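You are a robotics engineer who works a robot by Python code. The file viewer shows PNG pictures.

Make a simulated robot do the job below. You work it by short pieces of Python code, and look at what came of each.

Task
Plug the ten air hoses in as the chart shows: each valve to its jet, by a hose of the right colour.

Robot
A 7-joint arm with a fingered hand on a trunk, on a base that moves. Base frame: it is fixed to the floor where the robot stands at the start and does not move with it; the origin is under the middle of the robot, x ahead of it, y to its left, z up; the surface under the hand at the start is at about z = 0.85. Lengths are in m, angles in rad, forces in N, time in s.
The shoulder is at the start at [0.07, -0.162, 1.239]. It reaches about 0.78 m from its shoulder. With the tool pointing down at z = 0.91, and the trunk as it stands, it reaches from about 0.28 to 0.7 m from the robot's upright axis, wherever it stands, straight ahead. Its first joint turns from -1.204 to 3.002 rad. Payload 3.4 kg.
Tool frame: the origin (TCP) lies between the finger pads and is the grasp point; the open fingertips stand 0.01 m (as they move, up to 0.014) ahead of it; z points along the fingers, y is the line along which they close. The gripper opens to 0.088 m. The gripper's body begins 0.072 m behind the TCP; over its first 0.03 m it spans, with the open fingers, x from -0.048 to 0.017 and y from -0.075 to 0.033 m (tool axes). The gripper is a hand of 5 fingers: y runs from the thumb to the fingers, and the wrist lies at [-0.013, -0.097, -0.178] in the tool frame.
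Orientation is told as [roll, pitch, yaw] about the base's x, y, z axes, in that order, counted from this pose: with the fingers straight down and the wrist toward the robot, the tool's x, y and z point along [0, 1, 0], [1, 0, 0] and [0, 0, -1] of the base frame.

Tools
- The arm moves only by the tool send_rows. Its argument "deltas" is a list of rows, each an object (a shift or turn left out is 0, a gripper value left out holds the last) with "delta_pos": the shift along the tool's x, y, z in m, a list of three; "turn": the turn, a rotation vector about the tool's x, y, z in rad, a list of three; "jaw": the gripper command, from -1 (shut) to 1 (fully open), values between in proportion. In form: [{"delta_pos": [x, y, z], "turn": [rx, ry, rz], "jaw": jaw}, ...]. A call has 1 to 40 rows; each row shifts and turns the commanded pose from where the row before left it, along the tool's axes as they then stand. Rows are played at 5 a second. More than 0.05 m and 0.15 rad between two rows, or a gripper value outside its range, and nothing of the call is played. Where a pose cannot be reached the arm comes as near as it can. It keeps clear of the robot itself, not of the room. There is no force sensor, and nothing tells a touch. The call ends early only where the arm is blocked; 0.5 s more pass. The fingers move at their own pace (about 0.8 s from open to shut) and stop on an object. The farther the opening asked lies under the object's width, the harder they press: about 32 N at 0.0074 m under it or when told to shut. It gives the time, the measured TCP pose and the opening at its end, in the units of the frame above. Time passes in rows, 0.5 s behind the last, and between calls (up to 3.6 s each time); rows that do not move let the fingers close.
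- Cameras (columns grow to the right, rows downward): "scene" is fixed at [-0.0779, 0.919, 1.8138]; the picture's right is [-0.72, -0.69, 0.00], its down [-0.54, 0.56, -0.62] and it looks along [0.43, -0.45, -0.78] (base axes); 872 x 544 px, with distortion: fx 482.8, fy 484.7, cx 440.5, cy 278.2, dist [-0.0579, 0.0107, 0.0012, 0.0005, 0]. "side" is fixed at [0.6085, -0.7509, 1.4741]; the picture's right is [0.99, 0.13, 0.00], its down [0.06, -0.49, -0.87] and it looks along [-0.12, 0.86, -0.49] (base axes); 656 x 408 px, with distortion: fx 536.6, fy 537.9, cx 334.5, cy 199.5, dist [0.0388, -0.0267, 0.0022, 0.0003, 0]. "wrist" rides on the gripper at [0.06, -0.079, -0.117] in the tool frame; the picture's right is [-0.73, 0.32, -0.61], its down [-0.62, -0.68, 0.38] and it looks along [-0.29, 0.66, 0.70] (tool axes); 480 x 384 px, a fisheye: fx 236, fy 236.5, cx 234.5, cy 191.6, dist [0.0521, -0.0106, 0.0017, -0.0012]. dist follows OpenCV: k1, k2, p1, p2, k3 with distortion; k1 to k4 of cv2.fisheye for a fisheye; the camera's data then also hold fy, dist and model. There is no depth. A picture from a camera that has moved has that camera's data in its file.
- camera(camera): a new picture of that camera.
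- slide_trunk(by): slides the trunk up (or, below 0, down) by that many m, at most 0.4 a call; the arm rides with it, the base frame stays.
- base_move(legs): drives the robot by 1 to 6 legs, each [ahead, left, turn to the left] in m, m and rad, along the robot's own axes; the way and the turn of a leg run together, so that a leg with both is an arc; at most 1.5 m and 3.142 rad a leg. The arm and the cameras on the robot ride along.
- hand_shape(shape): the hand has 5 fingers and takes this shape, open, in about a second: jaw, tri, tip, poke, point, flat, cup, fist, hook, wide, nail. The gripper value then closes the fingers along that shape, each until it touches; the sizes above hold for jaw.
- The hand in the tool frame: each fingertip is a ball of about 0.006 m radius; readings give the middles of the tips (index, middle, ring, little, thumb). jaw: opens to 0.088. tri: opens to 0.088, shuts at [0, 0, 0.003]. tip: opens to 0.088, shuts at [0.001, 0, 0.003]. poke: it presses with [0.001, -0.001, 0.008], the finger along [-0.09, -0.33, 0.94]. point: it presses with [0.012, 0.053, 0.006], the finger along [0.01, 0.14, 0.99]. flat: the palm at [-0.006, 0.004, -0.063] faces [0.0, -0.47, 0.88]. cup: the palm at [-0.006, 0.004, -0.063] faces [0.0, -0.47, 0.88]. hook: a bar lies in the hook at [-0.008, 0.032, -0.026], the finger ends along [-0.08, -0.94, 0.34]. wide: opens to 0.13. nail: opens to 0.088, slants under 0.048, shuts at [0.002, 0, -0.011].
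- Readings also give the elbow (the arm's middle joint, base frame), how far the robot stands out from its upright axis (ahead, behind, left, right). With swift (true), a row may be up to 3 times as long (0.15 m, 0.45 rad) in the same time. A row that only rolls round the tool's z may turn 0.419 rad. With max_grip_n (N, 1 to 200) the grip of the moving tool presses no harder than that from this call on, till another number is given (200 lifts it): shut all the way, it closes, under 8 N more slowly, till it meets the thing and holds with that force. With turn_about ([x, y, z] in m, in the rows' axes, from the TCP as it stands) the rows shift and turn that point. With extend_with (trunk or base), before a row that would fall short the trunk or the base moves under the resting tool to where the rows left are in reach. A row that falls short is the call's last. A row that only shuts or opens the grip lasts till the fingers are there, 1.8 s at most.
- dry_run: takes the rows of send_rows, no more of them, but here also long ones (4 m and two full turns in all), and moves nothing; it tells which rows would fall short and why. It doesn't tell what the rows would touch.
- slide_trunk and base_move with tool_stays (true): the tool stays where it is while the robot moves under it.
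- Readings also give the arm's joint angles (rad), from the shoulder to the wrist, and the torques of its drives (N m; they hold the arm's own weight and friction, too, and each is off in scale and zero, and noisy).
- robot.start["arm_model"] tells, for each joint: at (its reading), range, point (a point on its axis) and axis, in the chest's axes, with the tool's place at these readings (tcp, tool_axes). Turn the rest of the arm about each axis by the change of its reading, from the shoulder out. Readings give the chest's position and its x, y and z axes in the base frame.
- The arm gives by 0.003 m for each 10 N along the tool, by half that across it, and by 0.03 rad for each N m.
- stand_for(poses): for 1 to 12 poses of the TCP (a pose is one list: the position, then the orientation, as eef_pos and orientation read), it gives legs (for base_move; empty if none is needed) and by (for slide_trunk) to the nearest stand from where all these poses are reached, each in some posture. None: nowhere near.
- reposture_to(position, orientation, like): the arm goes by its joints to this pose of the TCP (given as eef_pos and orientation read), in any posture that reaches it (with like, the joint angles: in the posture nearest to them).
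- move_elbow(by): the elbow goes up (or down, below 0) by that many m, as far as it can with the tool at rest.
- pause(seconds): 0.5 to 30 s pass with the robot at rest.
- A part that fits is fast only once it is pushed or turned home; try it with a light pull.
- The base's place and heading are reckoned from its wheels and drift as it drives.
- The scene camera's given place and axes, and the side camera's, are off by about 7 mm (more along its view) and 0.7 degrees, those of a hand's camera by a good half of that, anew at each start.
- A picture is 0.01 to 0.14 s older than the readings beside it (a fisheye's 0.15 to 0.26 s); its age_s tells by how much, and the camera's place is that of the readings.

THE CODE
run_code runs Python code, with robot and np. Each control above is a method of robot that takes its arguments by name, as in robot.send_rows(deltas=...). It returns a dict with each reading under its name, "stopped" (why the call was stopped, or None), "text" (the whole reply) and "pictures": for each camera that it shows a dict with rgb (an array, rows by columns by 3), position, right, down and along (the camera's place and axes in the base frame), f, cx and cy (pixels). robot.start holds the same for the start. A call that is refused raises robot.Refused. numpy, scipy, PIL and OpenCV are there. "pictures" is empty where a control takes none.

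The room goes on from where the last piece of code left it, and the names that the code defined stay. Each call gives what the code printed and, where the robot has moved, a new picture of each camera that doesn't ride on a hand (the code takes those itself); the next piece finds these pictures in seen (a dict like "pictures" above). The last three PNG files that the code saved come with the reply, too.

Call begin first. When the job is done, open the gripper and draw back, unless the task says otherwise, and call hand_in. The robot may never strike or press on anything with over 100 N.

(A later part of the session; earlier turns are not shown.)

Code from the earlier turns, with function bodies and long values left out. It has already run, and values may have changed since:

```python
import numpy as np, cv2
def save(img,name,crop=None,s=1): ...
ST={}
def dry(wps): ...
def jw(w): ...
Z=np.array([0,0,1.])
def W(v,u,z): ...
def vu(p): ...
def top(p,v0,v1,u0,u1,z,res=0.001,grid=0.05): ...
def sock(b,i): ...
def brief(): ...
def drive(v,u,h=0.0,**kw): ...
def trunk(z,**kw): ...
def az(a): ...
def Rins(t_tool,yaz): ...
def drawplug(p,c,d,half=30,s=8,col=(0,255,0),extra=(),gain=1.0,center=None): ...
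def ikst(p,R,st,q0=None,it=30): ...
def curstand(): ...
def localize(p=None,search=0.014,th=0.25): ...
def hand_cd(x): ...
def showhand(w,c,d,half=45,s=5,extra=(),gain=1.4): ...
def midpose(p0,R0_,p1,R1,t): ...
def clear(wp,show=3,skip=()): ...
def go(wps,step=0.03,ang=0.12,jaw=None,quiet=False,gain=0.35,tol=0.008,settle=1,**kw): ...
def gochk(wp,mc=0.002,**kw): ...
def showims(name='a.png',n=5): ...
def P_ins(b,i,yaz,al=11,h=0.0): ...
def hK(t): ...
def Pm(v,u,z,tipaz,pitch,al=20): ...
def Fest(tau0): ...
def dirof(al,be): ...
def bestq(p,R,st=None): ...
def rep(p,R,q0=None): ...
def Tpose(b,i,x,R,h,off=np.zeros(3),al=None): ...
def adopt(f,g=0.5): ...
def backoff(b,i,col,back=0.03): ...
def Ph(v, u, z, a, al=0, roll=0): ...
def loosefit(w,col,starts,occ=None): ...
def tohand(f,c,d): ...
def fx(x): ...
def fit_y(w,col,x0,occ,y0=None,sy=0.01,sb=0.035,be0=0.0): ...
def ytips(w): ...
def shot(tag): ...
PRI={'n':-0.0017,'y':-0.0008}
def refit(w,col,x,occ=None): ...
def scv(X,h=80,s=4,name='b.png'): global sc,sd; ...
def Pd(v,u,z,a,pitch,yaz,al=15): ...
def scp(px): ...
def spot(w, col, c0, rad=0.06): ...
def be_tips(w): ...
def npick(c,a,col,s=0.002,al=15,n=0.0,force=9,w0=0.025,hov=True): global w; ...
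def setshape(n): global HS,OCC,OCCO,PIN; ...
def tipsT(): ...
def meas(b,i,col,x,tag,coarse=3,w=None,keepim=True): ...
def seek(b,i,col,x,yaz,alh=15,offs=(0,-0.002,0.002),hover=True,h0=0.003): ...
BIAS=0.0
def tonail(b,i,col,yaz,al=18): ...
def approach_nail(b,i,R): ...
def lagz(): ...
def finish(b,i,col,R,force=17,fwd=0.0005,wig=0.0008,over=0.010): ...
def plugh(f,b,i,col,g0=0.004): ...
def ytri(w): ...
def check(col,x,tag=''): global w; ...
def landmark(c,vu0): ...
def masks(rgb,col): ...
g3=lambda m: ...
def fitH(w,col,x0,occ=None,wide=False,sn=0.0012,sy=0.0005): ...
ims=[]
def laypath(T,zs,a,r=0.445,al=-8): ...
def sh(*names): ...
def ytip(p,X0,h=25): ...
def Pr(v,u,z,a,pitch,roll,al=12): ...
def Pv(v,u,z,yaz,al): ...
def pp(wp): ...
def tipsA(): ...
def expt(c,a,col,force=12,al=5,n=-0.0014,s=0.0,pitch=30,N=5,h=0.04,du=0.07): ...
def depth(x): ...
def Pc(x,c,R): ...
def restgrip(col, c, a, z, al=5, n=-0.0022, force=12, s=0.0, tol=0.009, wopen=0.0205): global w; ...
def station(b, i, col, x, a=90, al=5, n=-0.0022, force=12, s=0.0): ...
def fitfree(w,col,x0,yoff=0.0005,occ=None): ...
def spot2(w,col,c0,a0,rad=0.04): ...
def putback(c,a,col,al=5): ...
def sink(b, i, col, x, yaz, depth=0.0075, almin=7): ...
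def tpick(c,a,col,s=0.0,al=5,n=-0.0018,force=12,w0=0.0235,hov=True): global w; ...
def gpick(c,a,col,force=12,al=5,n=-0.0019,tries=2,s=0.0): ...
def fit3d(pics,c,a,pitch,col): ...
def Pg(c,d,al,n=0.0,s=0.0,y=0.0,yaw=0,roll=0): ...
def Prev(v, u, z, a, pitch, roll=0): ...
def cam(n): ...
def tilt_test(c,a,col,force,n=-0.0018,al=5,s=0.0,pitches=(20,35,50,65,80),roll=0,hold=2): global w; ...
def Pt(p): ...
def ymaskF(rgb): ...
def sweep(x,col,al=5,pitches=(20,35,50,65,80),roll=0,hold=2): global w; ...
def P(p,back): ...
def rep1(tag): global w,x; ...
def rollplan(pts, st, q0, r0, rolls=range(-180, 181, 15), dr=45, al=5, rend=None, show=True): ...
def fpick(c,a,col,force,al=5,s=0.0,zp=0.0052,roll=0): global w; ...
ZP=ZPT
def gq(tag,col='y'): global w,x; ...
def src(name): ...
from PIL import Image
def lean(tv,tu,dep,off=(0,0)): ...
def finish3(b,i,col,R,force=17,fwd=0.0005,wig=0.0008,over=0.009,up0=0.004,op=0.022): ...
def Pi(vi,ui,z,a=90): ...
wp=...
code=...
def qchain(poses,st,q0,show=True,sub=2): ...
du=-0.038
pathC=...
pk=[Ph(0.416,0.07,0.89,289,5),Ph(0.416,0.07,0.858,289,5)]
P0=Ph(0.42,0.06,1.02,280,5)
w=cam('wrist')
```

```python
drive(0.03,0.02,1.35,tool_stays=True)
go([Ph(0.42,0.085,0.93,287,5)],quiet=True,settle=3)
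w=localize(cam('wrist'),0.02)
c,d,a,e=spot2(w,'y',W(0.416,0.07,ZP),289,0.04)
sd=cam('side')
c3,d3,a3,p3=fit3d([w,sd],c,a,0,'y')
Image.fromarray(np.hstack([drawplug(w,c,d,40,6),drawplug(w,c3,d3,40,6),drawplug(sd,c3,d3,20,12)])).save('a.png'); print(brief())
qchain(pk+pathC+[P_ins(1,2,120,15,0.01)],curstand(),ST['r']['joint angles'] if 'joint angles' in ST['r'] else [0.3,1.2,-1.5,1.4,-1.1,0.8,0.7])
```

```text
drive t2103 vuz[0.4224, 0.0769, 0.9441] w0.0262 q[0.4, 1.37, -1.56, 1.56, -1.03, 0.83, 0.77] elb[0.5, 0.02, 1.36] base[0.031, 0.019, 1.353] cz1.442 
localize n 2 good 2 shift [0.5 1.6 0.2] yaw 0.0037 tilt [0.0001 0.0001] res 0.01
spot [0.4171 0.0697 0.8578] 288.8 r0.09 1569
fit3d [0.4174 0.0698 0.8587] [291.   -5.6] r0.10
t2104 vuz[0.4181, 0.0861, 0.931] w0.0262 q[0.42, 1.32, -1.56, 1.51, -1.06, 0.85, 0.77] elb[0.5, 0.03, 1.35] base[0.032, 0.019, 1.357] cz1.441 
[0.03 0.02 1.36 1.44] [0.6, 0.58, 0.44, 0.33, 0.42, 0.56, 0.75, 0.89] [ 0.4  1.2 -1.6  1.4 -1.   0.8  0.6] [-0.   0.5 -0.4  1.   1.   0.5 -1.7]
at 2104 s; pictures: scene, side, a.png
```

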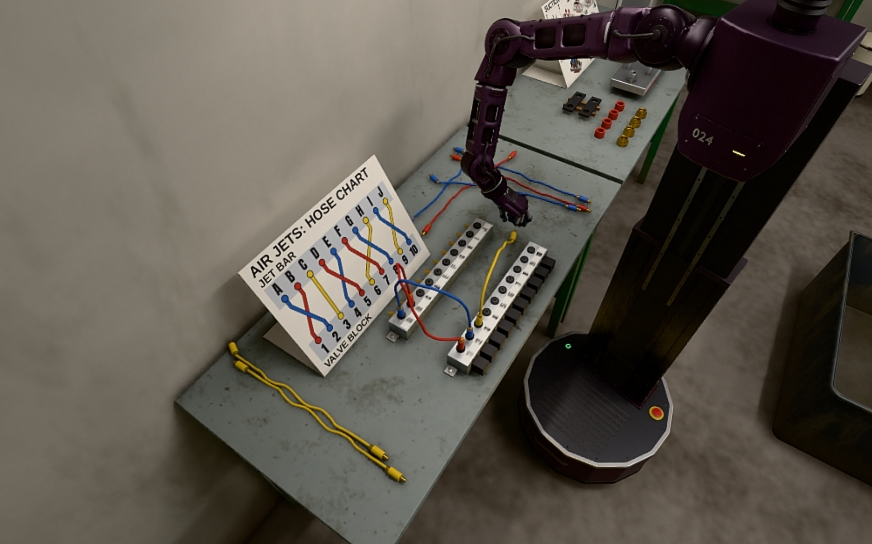

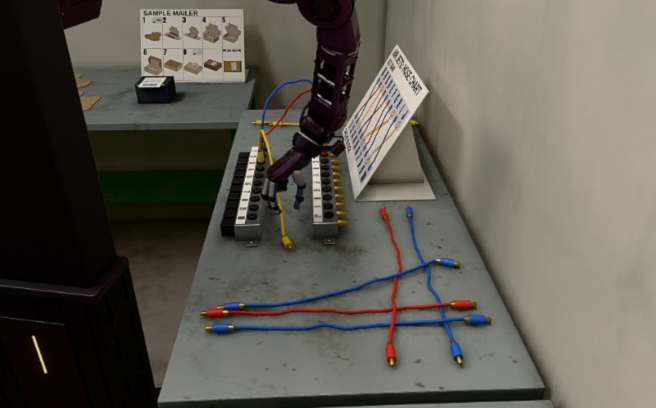

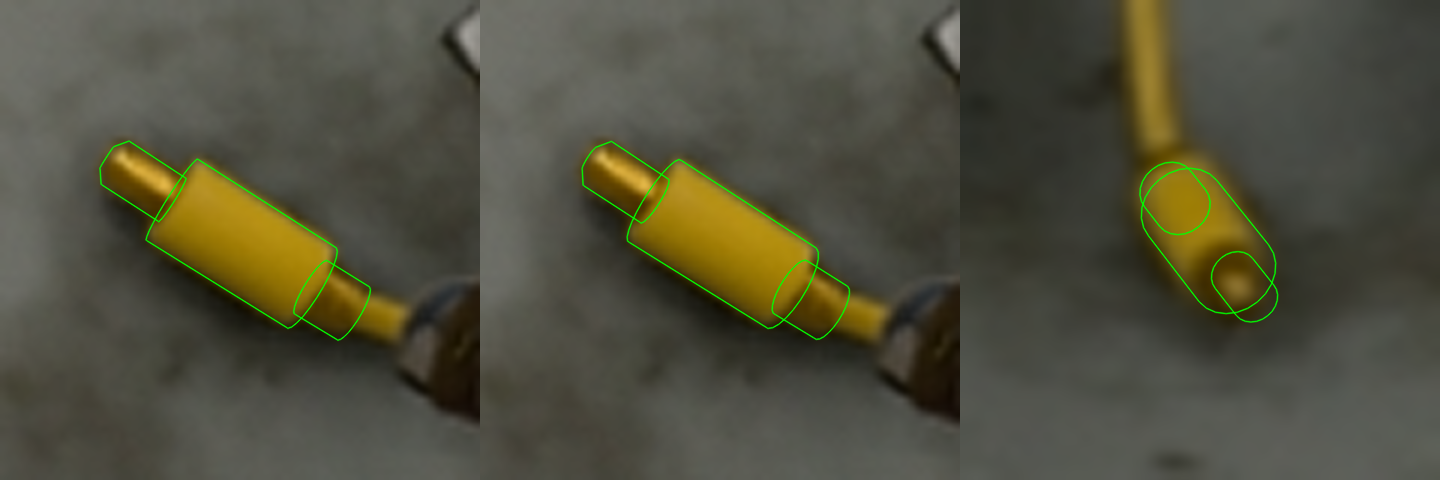

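```python
ims.clear()
x=gpick(c,a,'y')
go(pathC[:2],step=0.02,ang=0.09,quiet=True,settle=2); x=check('y',x,'p2')
assert ST['he']<0.22
go(pathC[2:],step=0.025,ang=0.09,quiet=True,settle=2); x=check('y',x,'p5')
ok=False
if ST['he']<0.22 and x[3]>np.radians(-8):
    ok,x=seek(1,2,'y',x,120,alh=15)
    print(ok)
    if ok: d,x=sink(1,2,'y',x,120,almin=13)
showims('a.png'); print(brief())
```

```text
plug [0.4172 0.0698 0.8578] 288.9 res 0.088 moved [0.1 0.1 0. ]
   down [-1.4 -1.3 -0.1] [ 5.3 -1.4] r0.10
   down [-0.3 -0.7 -0.1] [ 5.2 -1.1] r0.09
   down [ 0.4 -2.5 -0.6] [ 5.2 -0.9] r0.09
   down [-0.1 -0.6  0.7] [ 4.8 -1.5] r0.09
   shut [ 0.2 -2.1 -0.5] [ 5.  -2.7] r0.09 tips y -1.1 0.0128
   lifted [ 0.1 -1.7 -0.5] [ 4.4 -1.8] r0.08 ty -1.1 w 0.011
   depth [1.2 1.8 0.1] [[8.2, 9.7, 3.7], [-8.7, 10.0, 3.0], [-0.2, -12.1, 1.9]]
   p2 [ 0.4 -1.9 -0.4] [ 3.  -1.4] r0.10 ty -1.0 w 0.011
   p5 [-0.6 -1.7 -0.3] [ 2.9 -1.6] r0.11 ty -1.0 w 0.0116
   hover [-0.6 -1.7 -0.4] [ 8.2 -1.8] r0.17 ray 0.1 side 0.4 z 11.5 tilt [-5. -4.] 84 [-1.7 -0.2 -0.2]
   servo [ 0.2 -1.6 -0.3] [ 1.1 -1.6] r0.16 ray -1.9 side 1.1 z 3.2 tilt [-12.  -7.] 84 [ 0.1 -0.3 -0.8]
   servo [ 0.2 -1.6 -0.3] [ 1.  -1.6] r0.16 ray 0.8 side 0.3 z 3.4 tilt [-12.  -7.] 86 [-0.3 -0.   0.2]
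   servo [ 0.2 -1.5 -0.3] [ 1.6 -1.3] r0.16 ray 0.4 side -0.4 z 3.6 tilt [-11.  -6.] 90 [-0.2 -1.   0.3]
   tap [-0.3 -1.3 -0.4] [ 3.3 -1.3] r0.17 ray 2.2 side -0.3 z -0.7 tilt [-10.  -5.] 43 [0.5 0.3 0. ]
   tap2 [-1.3 -1.3 -0.4] [ 4.9 -1.3] r0.17 ray 2.2 side -0.2 z -1.0 tilt [-8. -5.] 46 [0.8 0.7 0.7]
      F [-1. -0. -4.]
   servo [ 0.  -1.3 -0.4] [ 1.9 -1.3] r0.17 ray 3.0 side 1.3 z 3.4 tilt [-11.  -6.] 82 [ 0.9  1.  -0.2]
   servo [ 0.  -1.4 -0.4] [ 1.8 -1. ] r0.17 ray -3.1 side 0.3 z 2.1 tilt [-11.  -6.] 92 [-0.8 -0.2  0.6]
   servo [ 0.  -1.4 -0.4] [ 1.7 -1. ] r0.17 ray -2.0 side 0.4 z 2.5 tilt [-11.  -6.] 91 [-1.  -0.7 -1.1]
   tap [-0.5 -1.3 -0.3] [ 2.3 -1.3] r0.18 ray -0.4 side -0.4 z 0.3 tilt [-11.  -6.] 43 [ 0.8 -0.1  0.7]
      F [-1. -2. -1.]
   servo [ 0.4 -1.4 -0.3] [ 2.6 -0.9] r0.17 ray -2.3 side -0.5 z 2.2 tilt [-11.  -5.] 85 [ 0.3 -0.2  0.4]
   servo [ 0.4 -1.4 -0.3] [ 2.6 -0.9] r0.17 ray 0.8 side -1.4 z 3.3 tilt [-11.  -5.] 85 [-0.6 -0.2 -0.6]
   servo [-0.1 -1.5 -0.3] [ 5.4 -1.2] r0.16 ray 2.9 side -1.4 z 3.0 tilt [-8. -4.] 80 [ 1.3  0.2 -0.6]
   servo [-0.1 -1.5 -0.3] [ 6.  -1.3] r0.17 ray 4.3 side 0.5 z 2.3 tilt [-8. -4.] 76 [ 0.7  0.1 -0.6]
   servo [ 0.  -1.5 -0.3] [ 4.2 -1.4] r0.17 ray 1.1 side 1.3 z 2.7 tilt [-9. -5.] 79 [-0.2  0.1  0.6]
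servo does not settle
False
t2138 vuz[0.5066, 0.386, 0.9243] w0.0109 q[-0.0, 0.54, -0.43, 0.96, 0.98, 0.56, -1.62] elb[0.35, 0.05, 1.17] base[0.031, 0.019, 1.357] cz1.443
at 2138 s; pictures: scene, side, a.png
```

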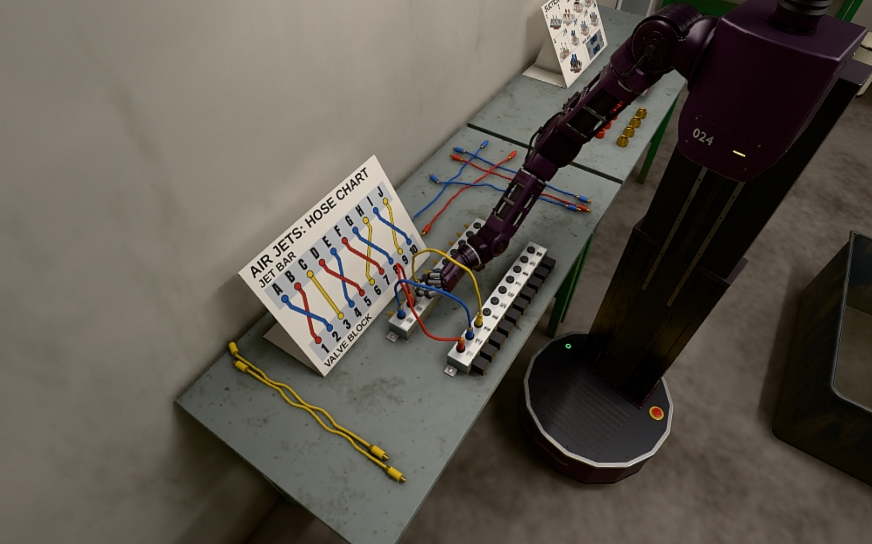

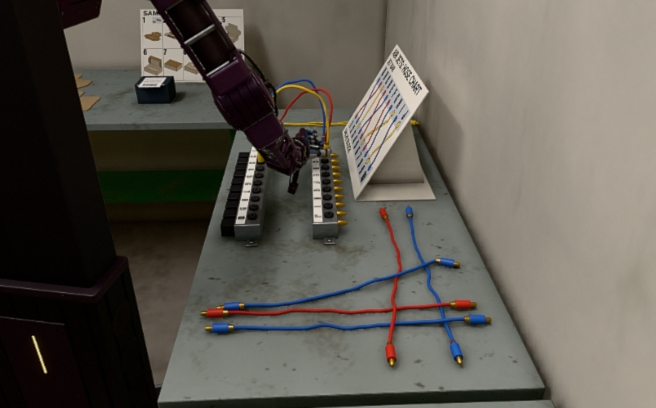

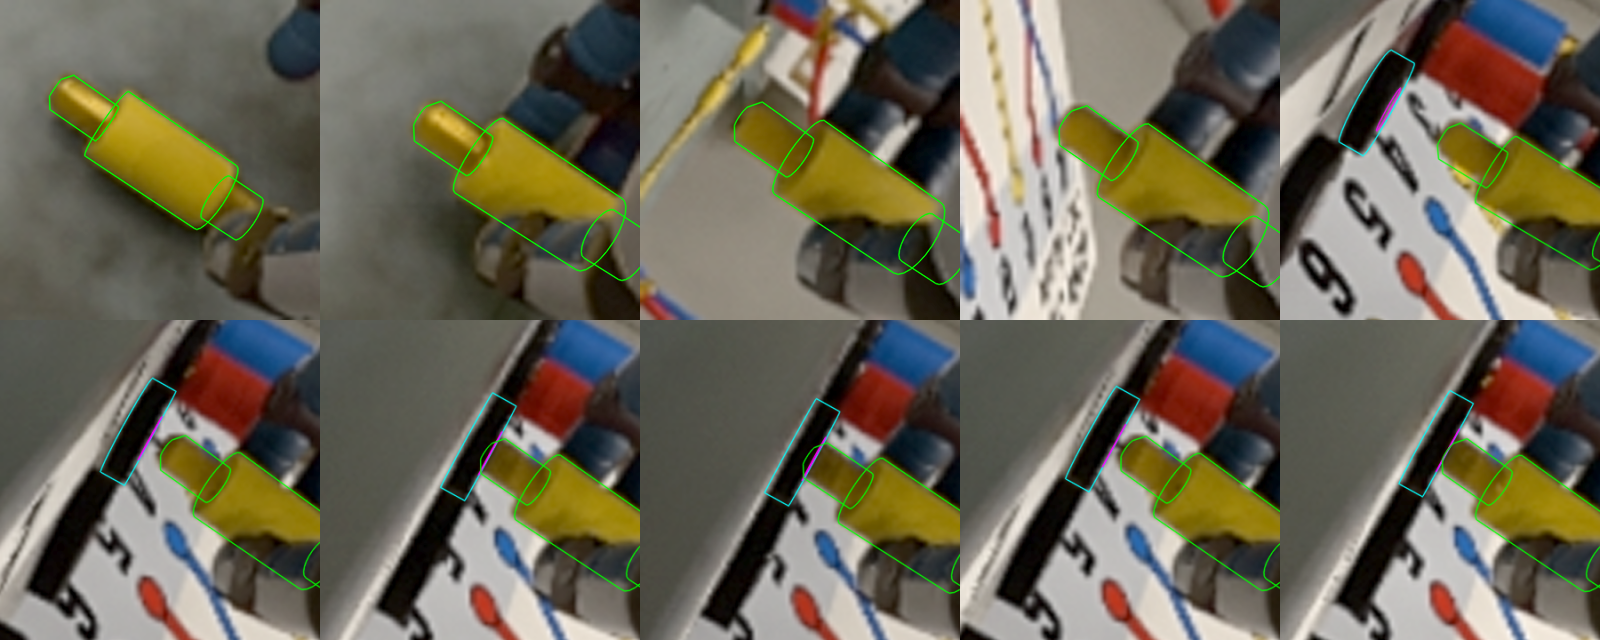

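```python
code='''
def seek2(b,i,col,x,yaz,alh=15,hover=True,h0=0.003,tries=3,wig=0.0013):
    def Re(x): return Rins(dirof(max(np.radians(alh),x[3]),0.7*x[4]),yaz)
    R=Re(x)
    def bad(x,good,f):
        if ST['he']>0.22 or not good or abs(x[1]-PRI['n'])>0.003 or x[0]<-0.007: print('grip or fit not good'); ims.append(showhand(f,*hand_cd(x),40,4)); return True
    if hover:
        go([Tpose(b,i,x,R,0.03),Tpose(b,i,x,R,0.012)+(0.01,)],step=0.02,ang=0.09,quiet=True,settle=3)
        w=cam('wrist'); x=refit(w,col,x); ST['x']=x
        if ST['he']>0.22: ims.append(showhand(w,*hand_cd(x),40,4)); print('bad fit / plug lost',ST['r']['grip_width']); return False,x
        x,e,f,good=meas(b,i,col,x,'hover',8,w)
        if not good: return False,x
        adopt(f); R=Re(x); go([Tpose(b,i,x,R,h0+0.0008,BIAS*ST['ray'])],step=0.006,quiet=True,gain=0,settle=3)
    else: R=ST['R']
    for o in (0,-0.0012,0.0012,0)[:tries]:
        for k in range(4):
            x,e,f,good=meas(b,i,col,x,'servo',keepim=False); d=(o+BIAS)*ST['ray']+h0*Z-e; side=np.cross(Z,ST['ray'])
            if bad(x,good,f): return False,x
            if abs(d@side)<0.0008+0.0003*k and abs(d@ST['ray'])<0.0012+0.0004*k: break
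            if k<3: go([(ST['p']+d*[0.6,0.6,0.5],R)],step=0.006,quiet=True,gain=0,settle=3)
        ST['tau0']=np.array(ST['r']['joint torques']); ptop=ST['p']+d*[0.5,0.5,0]; pd=ptop-(e[2]+0.0024)*Z
        go([(pd,R)],step=0.003,quiet=True,gain=0,settle=3)
        xx,e,f,good=meas(b,i,col,x,'tap')
        for k in range(2):
            if e[2]<-0.0022 or ST['he']>0.22 or xx[0]<-0.004 or abs(xx[3]-x[3])>0.2: break
            d=(BIAS*ST['ray']-e)*[1,1,0]; d*=min(1,0.002/np.linalg.norm(d)); pd=pd+0.5*d-(0.0014 if Fest(ST['tau0'])[2]>-4 else 0.0003)*Z
            go([(pd+wig*az(t),R) for t in np.arange(6)*(72 if k==0 else -72)+20]+[(pd,R)],step=0.005,quiet=True,gain=0,settle=3); xx,e,f,good=meas(b,i,col,xx,'slide')
        print('      F',Fest(ST['tau0']).round(0))
        if e[2]<-0.002 and ST['he']<0.22: ST['e']=e; return True,xx
        go([(ST['p']+(ptop[2]-ST['p'][2])*Z,R)],step=0.004,quiet=True,gain=0,settle=3); x=xx
    go([(ST['p']+0.004*Z,R)],quiet=True,gain=0); return False,x
'''
open('/workdir/runs/start0/lib60.py','w').write(code); exec(code)
print(BIAS)
ims.clear()
ok,x=seek2(1,2,'y',x,120,alh=15,hover=False)
print(ok)
if ok: d,x=sink(1,2,'y',x,120,almin=13)
showims('a.png'); print(brief())
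```

```text
0.0
   servo [ 0.1 -1.5 -0.3] [ 4.  -1.4] r0.17 ray 1.4 side 0.4 z 3.2 tilt [-9. -5.] 82 [-0.4 -0.3 -0.3]
   servo [ 0.  -1.5 -0.3] [ 4.  -1.4] r0.17 ray -0.5 side -1.2 z 3.8 tilt [-9. -5.] 83 [ 0.9  0.2 -0.7]
   servo [ 0.  -1.5 -0.3] [ 4.1 -1.4] r0.17 ray 2.5 side -0.1 z 3.3 tilt [-9. -5.] 80 [0.7 0.7 0.1]
   servo [ 0.  -1.5 -0.3] [ 4.2 -1.2] r0.17 ray -0.8 side -0.4 z 2.6 tilt [-9. -5.] 82 [ 0.4 -0.1 -0.3]
   tap [-0.7 -1.1 -0.4] [ 5.5 -1.2] r0.18 ray 0.7 side -0.3 z -0.8 tilt [-8. -4.] 47 [1.1 0.2 0.6]
   slide [-1.1 -1.  -0.4] [ 6.  -1.3] r0.17 ray 0.8 side -0.2 z -1.7 tilt [-8. -4.] 44 [1.2 1.6 0.1]
   slide [-0.9 -1.3 -0.4] [ 4.7 -1.2] r0.17 ray -0.3 side 0.2 z -1.9 tilt [-9. -5.] 43 [0.8 1.3 0.1]
      F [-1. -1. -3.]
   servo [ 0.2 -1.2 -0.4] [-0.1 -1. ] r0.17 ray -2.6 side 0.4 z 3.0 tilt [-13.  -7.] 90 [-0.6 -0.7 -0.1]
   servo [-0.2 -1.1 -0.4] [ 2. -1.] r0.18 ray -0.5 side -0.1 z 3.6 tilt [-11.  -6.] 84 [-0.1 -0.3 -0.6]
   tap [-1.4 -0.7 -0.5] [ 6.  -1.3] r0.19 ray 1.5 side -0.1 z -1.1 tilt [-8. -4.] 52 [-0.1 -0.2 -0.4]
   slide [-2.1 -0.8 -0.6] [ 8.5 -1.4] r0.18 ray 1.4 side -0.2 z -2.0 tilt [-5. -3.] 51 [-0.1  1.3  0.4]
   slide [-1.6 -0.7 -0.5] [ 5.7 -1.3] r0.18 ray 0.1 side -0.1 z -2.2 tilt [-8. -4.] 50 [-0.5  1.1 -0.3]
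      F [-0. -1. -3.]
True
   sunk [-3.  -1.1 -0.7] [ 8.1 -1.9] r0.11 tip [-1.6 -2.  -5.7] F [-1. -3. -8.] lag [1.3 1.3 2.5]
t2156 vuz[0.5018, 0.3805, 0.912] w0.0098 q[0.04, 0.5, -0.47, 0.84, 0.91, 0.66, -1.57] elb[0.34, 0.06, 1.17] base[0.031, 0.019, 1.357] cz1.441
at 2156 s; pictures: scene, side, a.png
```

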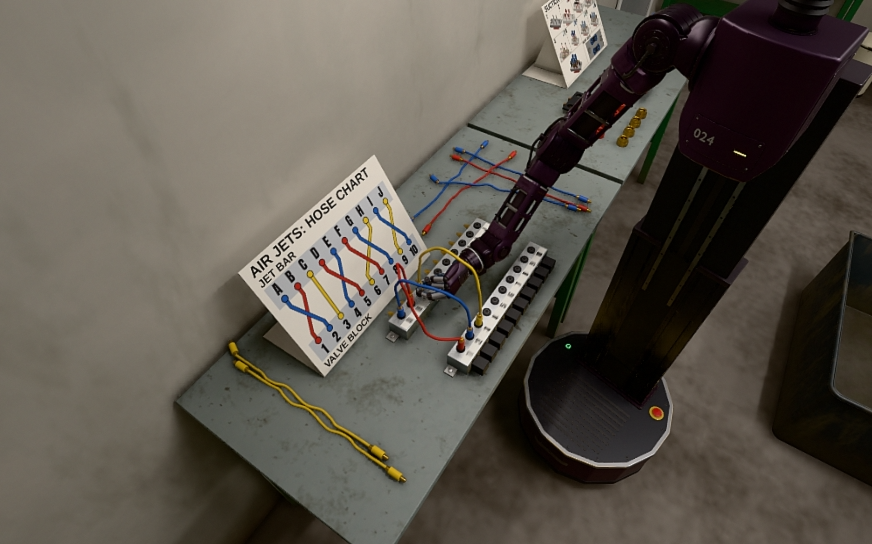

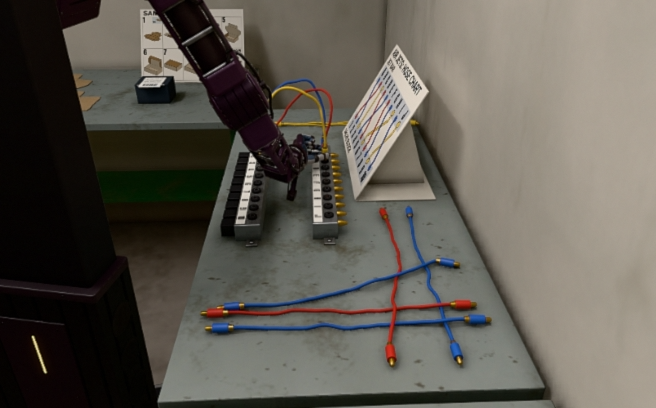

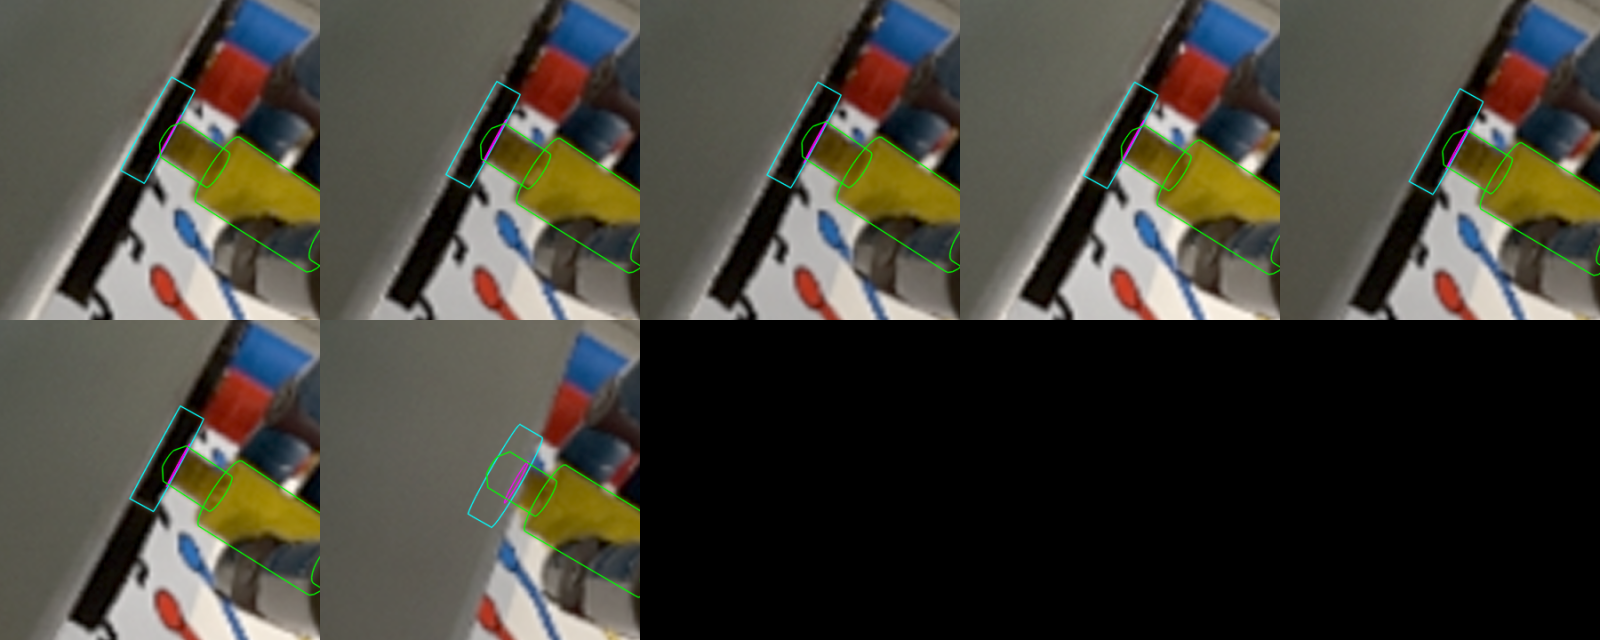

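```python
ims.clear()
R,g=tonail(1,2,'y',120)
if g<0.0085:
    ok=finish3(1,2,'y',R,force=18,fwd=0.001)
    print(ok)
    if ok: backoff(1,2,'y',0.05)
showims('a.png'); print(brief())
```

```text
stands t2160.3 gap 5.4 r0.22 brass 101 rel [-0.2  0.5 57.9] F [0. 0. 0.] [[7.9, 19.0, 2.3], [0.2, -18.7, 2.1]] 88
Traceback (most recent call last):
  File "code317", line 3, in <module>
    if g<0.0085:
       ^^^^^^^^
TypeError: '<' not supported between instances of 'tuple' and 'float'
at 2160 s; pictures: scene, side
```

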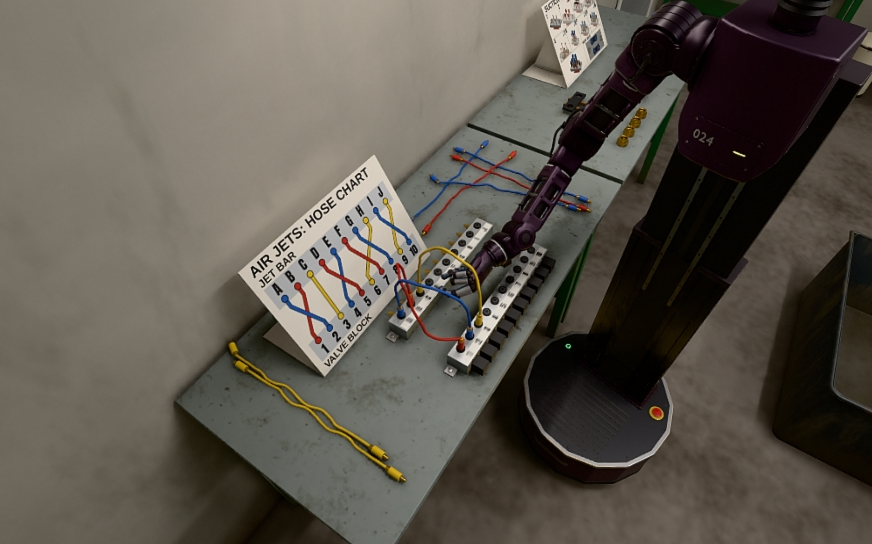

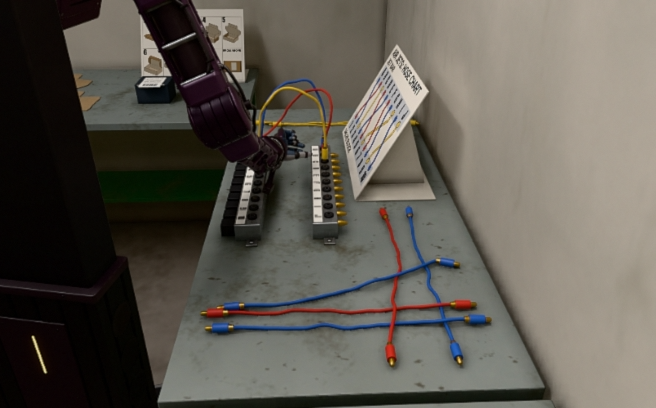

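```python
ok=finish3(1,2,'y',R,force=18,fwd=0.001)
print(ok)
if ok: backoff(1,2,'y',0.05)
showims('a.png'); print(brief())
```

```text
open t2162.6 gap 5.8 r0.22 brass 162 rel [ 4.2 -1.4 -0.9] F [ 3.  3. -1.] [[7.9, 19.0, 2.3], [0.2, -18.7, 2.1]] 77
   push lag 5.1 t2168.0 gap 0.1 r0.26 brass 188 rel [-1.1 -1.4  0.2] F [ 2.  0. -8.] [[6.4, 8.5, 2.6], [-2.8, -13.2, 2.7]] 57
   pull lag -0.7 t2169.8 gap -0.2 r0.21 brass 203 rel [4.4 0.1 1.5] F [1. 3. 6.] [[7.2, 9.5, 2.5], [0.6, -12.0, 2.5]] 82
True
   free t2173.2 gap -0.1 r0.26 brass 180 rel [ 0.3 -1.  13.6] F [ 1. -0. -1.] [[7.4, 17.2, 3.7], [0.0, -18.4, 1.7]] 77
t2174 vuz[0.459, 0.3581, 0.9181] w0.0234 q[-0.18, 0.47, -0.3, 1.21, 1.11, 0.45, -1.89] elb[0.33, -0.0, 1.16] base[0.031, 0.019, 1.357] cz1.443
at 2175 s; pictures: scene, side, a.png
```

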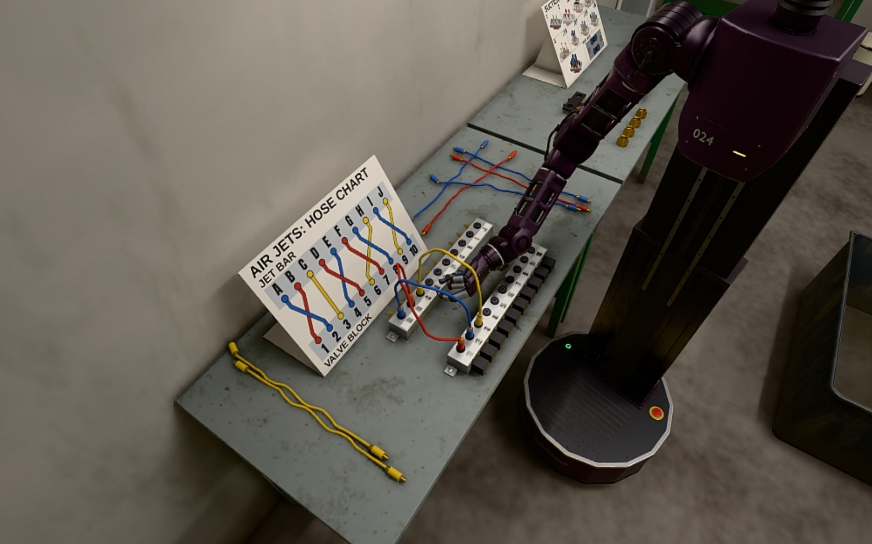

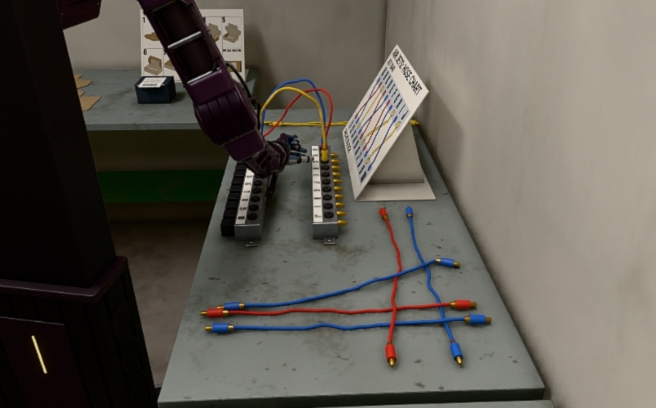

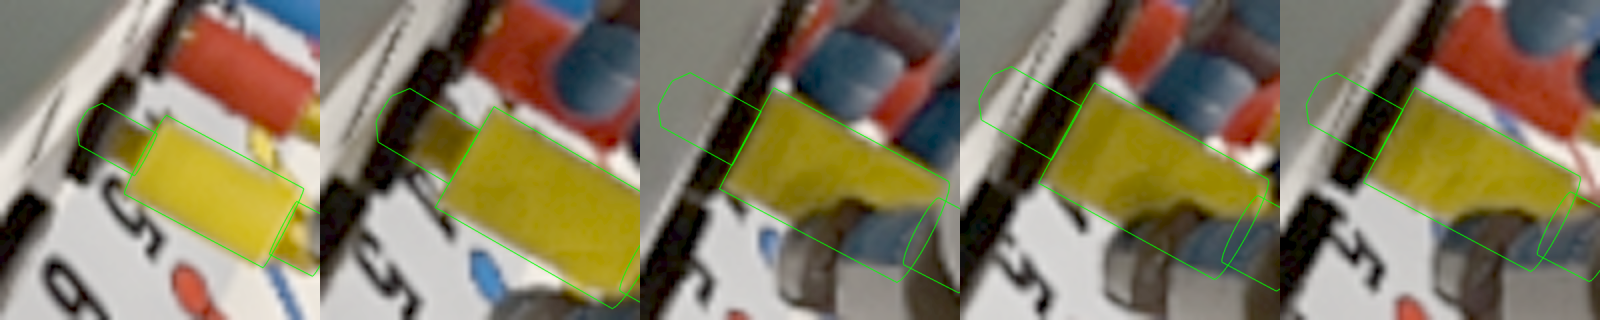

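```python
ims.clear()
wp=[(ST['p']-0.06*az(90)+0.025*Z,ST['R']),Pv(0.47,0.20,1.02,122,30),Ph(0.50,0.08,1.08,200,20),Ph(0.50,-0.02,1.10,200,5)]
clear([(ST['p'],ST['R'])]+wp); print(dry(wp)[:200])
qchain(wp,curstand(),ST['r']['joint angles'])
print([k for k in ST['r']])
```

```text
clear [('valve', 7, 'cam', '0/36'), ('vsock', 11, 'cam', '0/36'), ('jet', 23, 'thip', '0/36')]
every row is in reach
fingertips at the last pose, as now bent (base frame): [[0.475, 0.074, 1.103], [0.487, 0.082, 1.101], [0.514, 0.069, 1.15], [0.523, 0.073, 1.154], [0.498, 0.047, 1.103]]
[0.03 0.02 1.36 1.44] [0.73, 0.21, 0.09, -0.03] [-0.4  0.5 -0.2  1.4  1.1  0.5 -1.9] [-1.2  0.5  1.1  1.7  1.8 -1.4 -1.5]
['stopped', 'text', 'time_s', 'eef_pos', 'orientation', 'grip_width', 'shape', 'fingertips', 'joint angles', 'joint torques', 'elbow', "joints allow a turn about the tool's z of", 'trunk travel left (down, up)', 'robot x, y, heading', 'stands out', 'chest position', 'chest axes', 'pictures']
at 2175 s; pictures: scene, side
```

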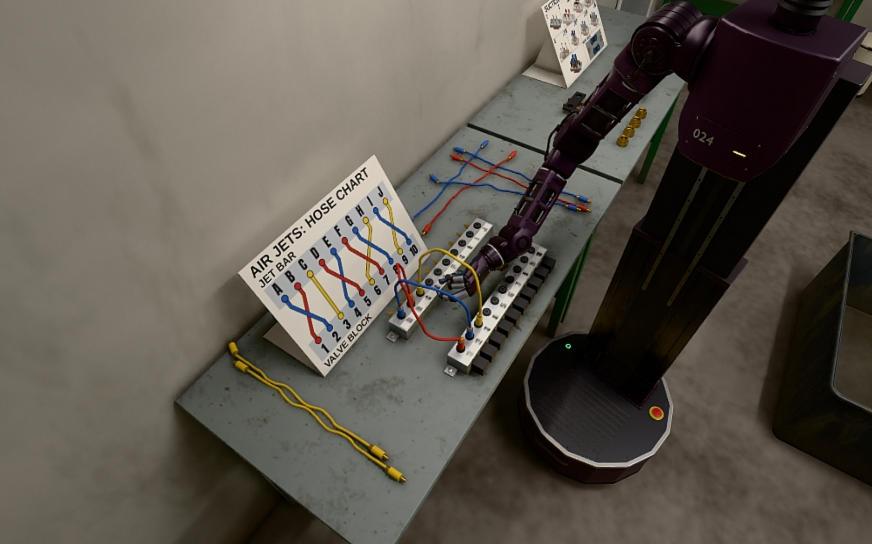

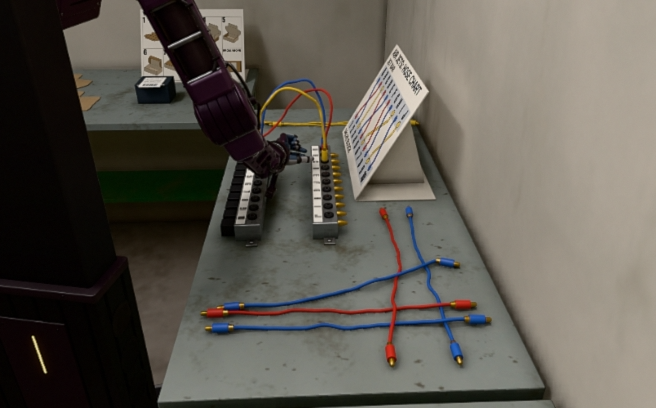

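```python
go([wp[0],Pv(0.47,0.22,1.0,122,22),Pv(0.48,0.20,1.08,125,25)],quiet=True)
for st in [(0.03,0.0,0.7,1.40),(0.03,0.05,0.7,1.36),(0.03,0.0,0.9,1.40),(0.03,0.1,0.7,1.36),(0.03,0.2,0.7,1.36)]:
    P_=[Ph(0.655,-0.015,0.855,195,0),Ph(0.62,0.0,1.0,200,0),Ph(0.52,0.1,1.0,235,0),Ph(0.42,0.17,0.87,265,0)]
    s_,q=bestq(*P_[0],st); qchain(P_,st,q)
```

```text
[0.03 0.   0.7  1.4 ] [-1.14, 0.44, 0.38, 0.33] [ 0.8  0.8 -1.6  0.4 -0.4  1.   1. ] [ 1.   0.4 -1.9  0.9 -0.9  1.1  0.9]
[0.03 0.05 0.7  1.36] [-0.72, 0.37, 0.33, 0.4] [ 0.9  0.8 -1.9  0.4 -0.1  1.1  0.9] [ 1.1  0.7 -2.   1.3 -1.   1.   1. ]
[0.03 0.   0.9  1.4 ] [-0.93, 0.49, 0.42, 0.42] [ 0.6  0.9 -1.6  0.4 -0.2  1.   0.9] [ 0.9  0.7 -1.8  1.1 -0.9  1.   1. ]
[0.03 0.1  0.7  1.36] [-1.01, 0.3, 0.29, 0.42] [ 0.8  0.9 -2.   0.3 -0.   1.2  0.8] [ 1.1  0.8 -1.9  1.4 -1.1  1.   1. ]
[0.03 0.2  0.7  1.36] [-1.87, 0.08, 0.2, 0.43] [ 0.7  1.  -2.1  0.4  0.2  1.3  0.6] [ 1.   1.1 -1.9  1.5 -1.1  1.   0.9]
at 2177 s; pictures: scene, side
```

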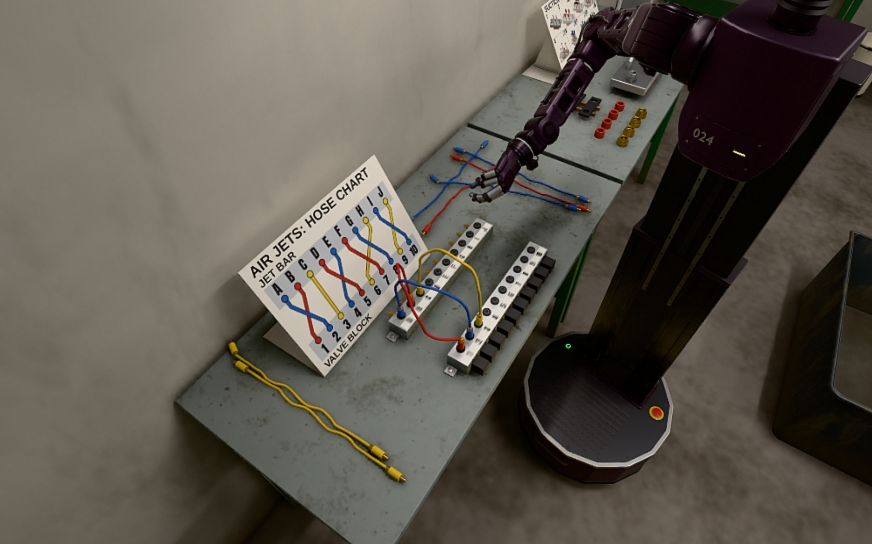

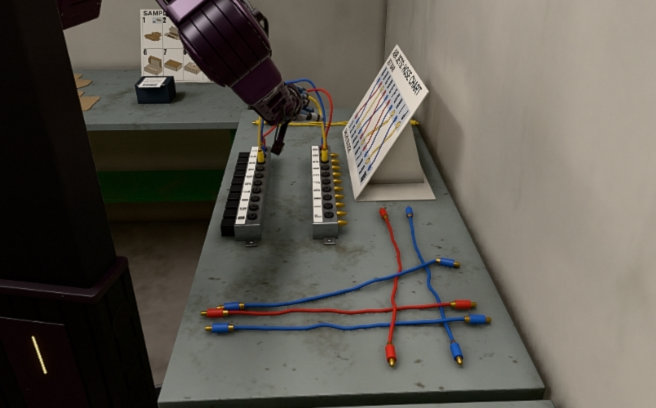

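```python
import time, itertools
code='''
def stands(poses,vs,us,hs,czs,n=4,q0=None,sub=1):
    out=[]
    for st in itertools.product(vs,us,hs,czs):
        if st[1]<-0.05 and st[0]>-0.01: continue
        if q0 is None:
            s_,q=bestq(*poses[0][:2],st)
            if s_<0.05: continue
        else: q=q0
        m,q1,q2=qchain(poses,st,q,False,sub); out.append((m,st,q1))
    out.sort(key=lambda t:-t[0])
    for m,st,q1 in out[:n]: qchain(poses,st,q1,True,2)
    return out
'''
open('/workdir/runs/start0/lib61.py','w').write(code); exec(code)
t0=time.time()
o=stands(P_,[0.03],[-0.04,0.05],[0.6,0.9,1.2],[1.22,1.3]); print(time.time()-t0)
print(ST['r']['trunk travel left (down, up)'])
```

```text
[ 0.03 -0.04  0.9   1.3 ] [0.37, 0.4, 0.28, 0.39] [ 0.8  1.1 -1.6  0.6 -0.4  1.   1.2] [ 1.2  0.8 -1.9  1.4 -0.9  1.   1.2]
[ 0.03 -0.04  0.6   1.22] [0.35, 0.28, 0.21, 0.27] [ 1.3  0.9 -1.8  0.8 -0.6  1.1  1.5] [ 1.5  0.4 -2.1  1.3 -0.8  1.1  1.2]
[0.03 0.05 1.2  1.22] [0.21, 0.26, 0.37, 0.42] [ 0.1  1.6 -1.6  0.8  0.4  1.2  0.7] [-0.2  1.6 -0.5  1.9 -1.   1.   1.2]
[0.03 0.05 0.6  1.22] [0.25, 0.16, 0.15, 0.31] [ 1.2  1.  -1.8  0.8 -0.6  1.2  1.3] [ 1.5  0.7 -2.1  1.6 -0.9  1.1  1.3]
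1.7439868450164795
[-0.928, 0.012]
at 2177 s; pictures: none, as the robot has not moved
```

```python
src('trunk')
drive(0.025,-0.04,0.9)
rep(*Ph(0.58,-0.03,1.14,195,0),q0=[0.8,1.1,-1.6,1.0,-0.4,1.0,1.2])
trunk(1.30) if 'cz' in trunk.__code__.co_varnames or True else None
w=cam('wrist'); print(brief())
w=localize(w,0.02)
Image.fromarray(top(w,0.26,0.80,-0.32,0.26,ZP-0.003,0.0006,0.05)).save('a.png')
```

```text
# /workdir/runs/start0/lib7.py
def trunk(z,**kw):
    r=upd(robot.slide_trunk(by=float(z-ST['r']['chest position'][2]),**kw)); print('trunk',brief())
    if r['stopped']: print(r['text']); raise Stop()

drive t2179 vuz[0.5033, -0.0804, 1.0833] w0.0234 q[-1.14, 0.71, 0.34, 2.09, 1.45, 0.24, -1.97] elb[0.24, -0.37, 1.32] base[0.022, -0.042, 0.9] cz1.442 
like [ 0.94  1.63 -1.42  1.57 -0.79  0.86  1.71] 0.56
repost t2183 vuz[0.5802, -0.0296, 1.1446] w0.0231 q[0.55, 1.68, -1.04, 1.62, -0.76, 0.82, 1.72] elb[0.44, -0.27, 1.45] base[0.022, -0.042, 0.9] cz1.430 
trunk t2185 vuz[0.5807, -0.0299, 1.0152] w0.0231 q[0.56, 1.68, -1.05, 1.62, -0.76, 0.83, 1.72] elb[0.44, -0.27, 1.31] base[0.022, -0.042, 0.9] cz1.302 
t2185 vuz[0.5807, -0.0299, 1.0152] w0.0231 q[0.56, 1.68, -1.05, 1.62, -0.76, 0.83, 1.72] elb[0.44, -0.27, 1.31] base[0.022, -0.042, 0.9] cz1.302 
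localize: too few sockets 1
at 2185 s; pictures: scene, side, a.png
```

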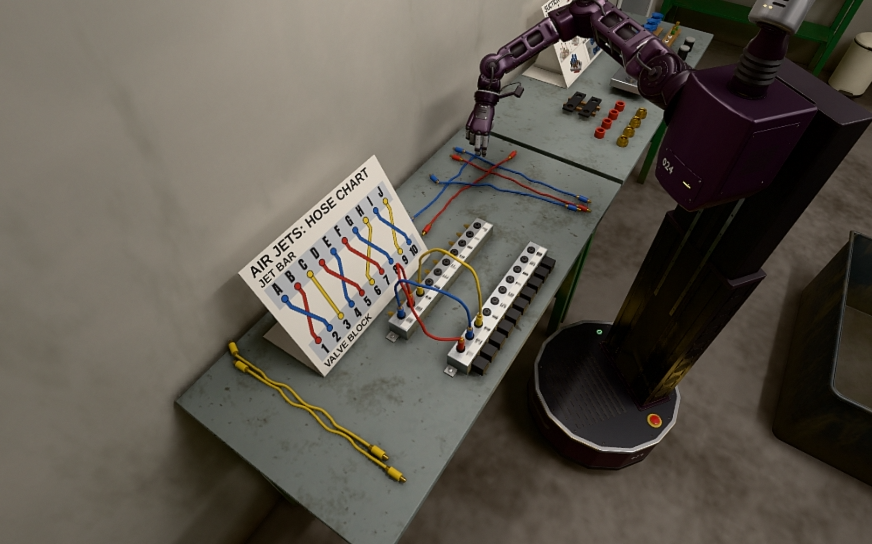

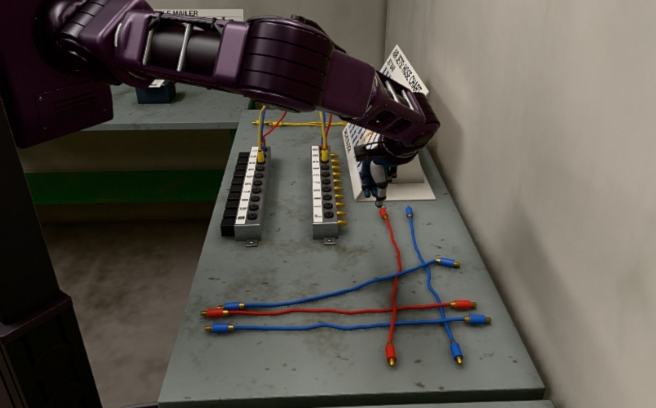

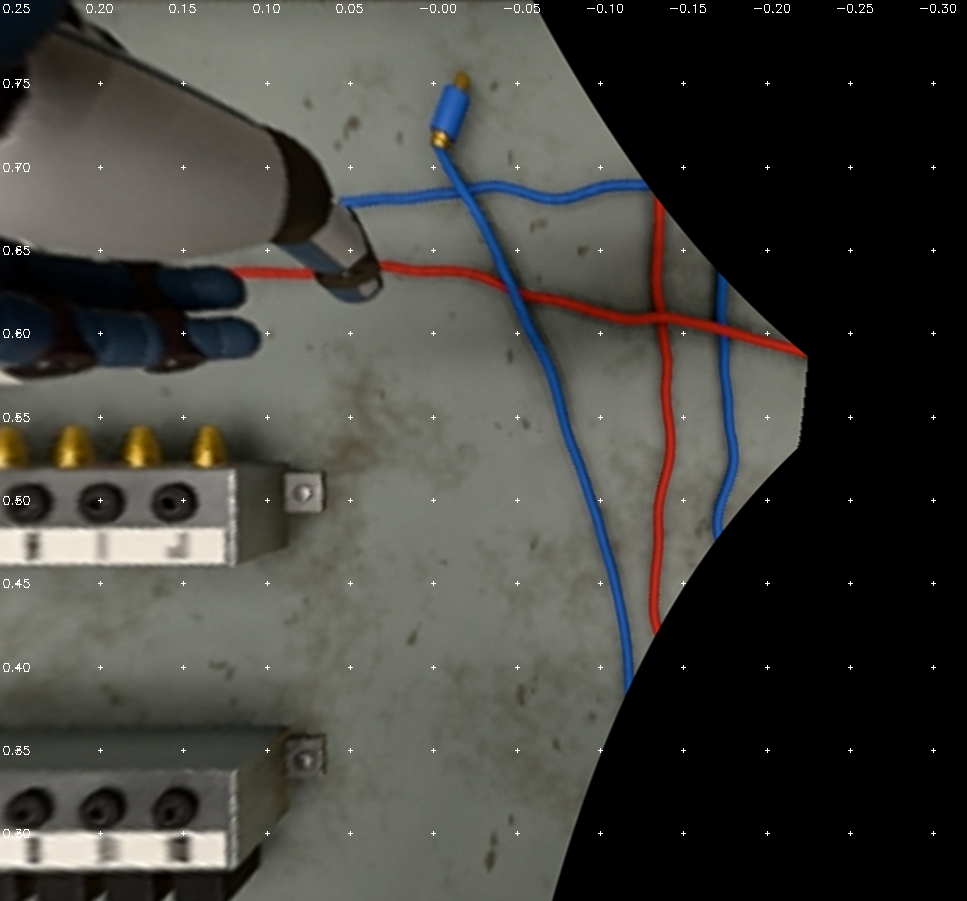

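```python
def tailpath(v,u,a,b,i,yaz):
    s=vu(sock(b,i))
    return [Ph(v,u,0.858,a,5),Pm(v-0.01,u+0.03,0.905,a,45,5),Pd(v-0.05,u+0.08,0.97,a-10,78,150,7),Pd((v+s[0])/2-0.03,(u+s[1])/2+0.02,0.99,a,85,125,7),Pv(s[0],s[1]-0.03,0.97,yaz,13),P_ins(b,i,yaz,13,0.01)]
for (v,u,a) in [(0.56,0.04,280),(0.50,0.04,270)]:
    print(v,u,a)
    o=stands(tailpath(v,u,a,0,4,108),[-0.05,0.03],[-0.04,0.05,0.15],[0.8,1.1,1.4,1.7],[1.3,1.44],q0=[0.3,1.2,-1.5,1.4,-1.1,0.8,0.7])
```

```text
0.56 0.04 280
[0.03 0.05 1.1  1.3 ] [0.12, 0.02, 0.34, 0.17, -0.17, 0.07] [ 1.   1.3 -2.   1.1 -0.9  1.3  0.4] [-0.2  0.6 -0.9  2.   1.9  1.1 -2.9]
[0.03 0.05 0.8  1.3 ] [0.04, -0.1, 0.69, 0.25, -0.18, 0.07] [ 1.3  0.9 -2.2  0.9 -0.9  1.4  0.4] [ 0.3  0.6 -1.4  1.9  2.1  1.2 -2.9]
[ 0.03 -0.04  1.1   1.3 ] [0.07, 0.09, 0.63, 0.25, -0.25, 0.06] [ 1.2  1.1 -2.1  0.9 -0.8  1.3  0.5] [ 0.2  0.5 -1.1  1.9  2.1  1.2 -2.9]
[ 0.03 -0.04  1.4   1.3 ] [0.15, 0.05, 0.16, -0.32, -0.2, 0.07] [ 0.7  1.4 -1.8  1.  -0.7  1.3  0.4] [-0.2  0.6 -0.7  2.   2.   1.2 -2.9]
0.5 0.04 270
[0.03 0.05 1.1  1.44] [0.25, 0.19, 0.4, 0.56, 0.5, 0.6] [ 0.5  0.9 -1.8  0.6 -0.6  1.2  0.3] [-0.3  0.2 -0.5  1.3  1.1  0.7 -2.3]
[ 0.03 -0.04  1.4   1.44] [0.18, 0.23, 0.39, 0.5, 0.39, 0.56] [ 0.3  0.9 -1.7  0.4 -0.4  1.2  0.3] [-0.2  0.2 -0.3  1.3  1.3  0.8 -2.4]
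[ 0.03 -0.04  0.8   1.3 ] [0.18, 0.42, 0.53, 0.28, 0.23, 0.41] [ 1.3  0.8 -2.1  1.1 -0.9  1.2  0.8] [-0.1  0.  -0.6  1.7 -1.2 -0.5 -0.3]
[0.03 0.15 0.8  1.3 ] [0.19, 0.2, 0.43, 0.23, 0.08, 0.14] [ 1.1  1.3 -2.   1.3 -1.   1.2  0.6] [-0.2  0.7 -1.1  2.1  1.8  1.  -2.9]
at 2185 s; pictures: none, as the robot has not moved
```

```python
Pg_=[Ph(0.661,-0.03,0.90,206,0),Ph(0.661,-0.03,0.859,206,0),Ph(0.645,-0.04,0.94,200,0),Ph(0.57,-0.12,0.96,160,0),Ph(0.53,-0.17,0.95,125,0),Ph(0.505,-0.21,0.90,95,0),Ph(0.50,-0.20,0.866,90,0)]
qchain(Pg_,curstand(),ST['r']['joint angles'])
print(dry(Pg_)[:300])
go([Ph(0.665,-0.02,0.895,206,0)],quiet=True,settle=3,jaw=jw(0.02))
w=cam('wrist'); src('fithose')
Image.fromarray(top(w,0.58,0.76,-0.12,0.06,0.860,0.0003,0.02)).save('a.png')
```

```text
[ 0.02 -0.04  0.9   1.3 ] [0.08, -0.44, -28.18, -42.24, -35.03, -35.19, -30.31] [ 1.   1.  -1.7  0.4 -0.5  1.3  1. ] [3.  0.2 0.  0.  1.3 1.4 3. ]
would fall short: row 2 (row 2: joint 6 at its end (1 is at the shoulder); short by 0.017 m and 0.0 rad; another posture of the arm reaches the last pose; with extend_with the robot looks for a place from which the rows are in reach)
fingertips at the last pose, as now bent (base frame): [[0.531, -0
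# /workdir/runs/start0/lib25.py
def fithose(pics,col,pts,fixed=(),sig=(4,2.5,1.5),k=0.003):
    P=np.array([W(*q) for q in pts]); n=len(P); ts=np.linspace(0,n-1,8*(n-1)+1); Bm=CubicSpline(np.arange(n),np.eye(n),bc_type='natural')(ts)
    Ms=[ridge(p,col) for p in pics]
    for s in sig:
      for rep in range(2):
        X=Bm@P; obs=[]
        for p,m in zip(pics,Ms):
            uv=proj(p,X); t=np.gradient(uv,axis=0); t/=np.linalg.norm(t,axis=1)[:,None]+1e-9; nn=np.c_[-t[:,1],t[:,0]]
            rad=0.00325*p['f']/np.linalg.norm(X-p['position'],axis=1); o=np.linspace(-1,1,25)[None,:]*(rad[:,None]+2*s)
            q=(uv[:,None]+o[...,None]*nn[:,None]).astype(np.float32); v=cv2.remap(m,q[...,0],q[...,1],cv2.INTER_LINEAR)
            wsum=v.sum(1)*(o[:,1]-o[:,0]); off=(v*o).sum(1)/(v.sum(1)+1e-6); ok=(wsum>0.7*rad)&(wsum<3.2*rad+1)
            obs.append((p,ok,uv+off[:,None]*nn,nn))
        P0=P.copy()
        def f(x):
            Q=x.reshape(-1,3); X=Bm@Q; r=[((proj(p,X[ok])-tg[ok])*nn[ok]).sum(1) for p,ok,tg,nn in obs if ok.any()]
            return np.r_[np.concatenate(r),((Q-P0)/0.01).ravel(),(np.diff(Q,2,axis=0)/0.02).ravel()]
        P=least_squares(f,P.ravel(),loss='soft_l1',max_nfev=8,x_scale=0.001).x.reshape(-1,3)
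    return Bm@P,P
at 2188 s; pictures: scene, side, a.png
```

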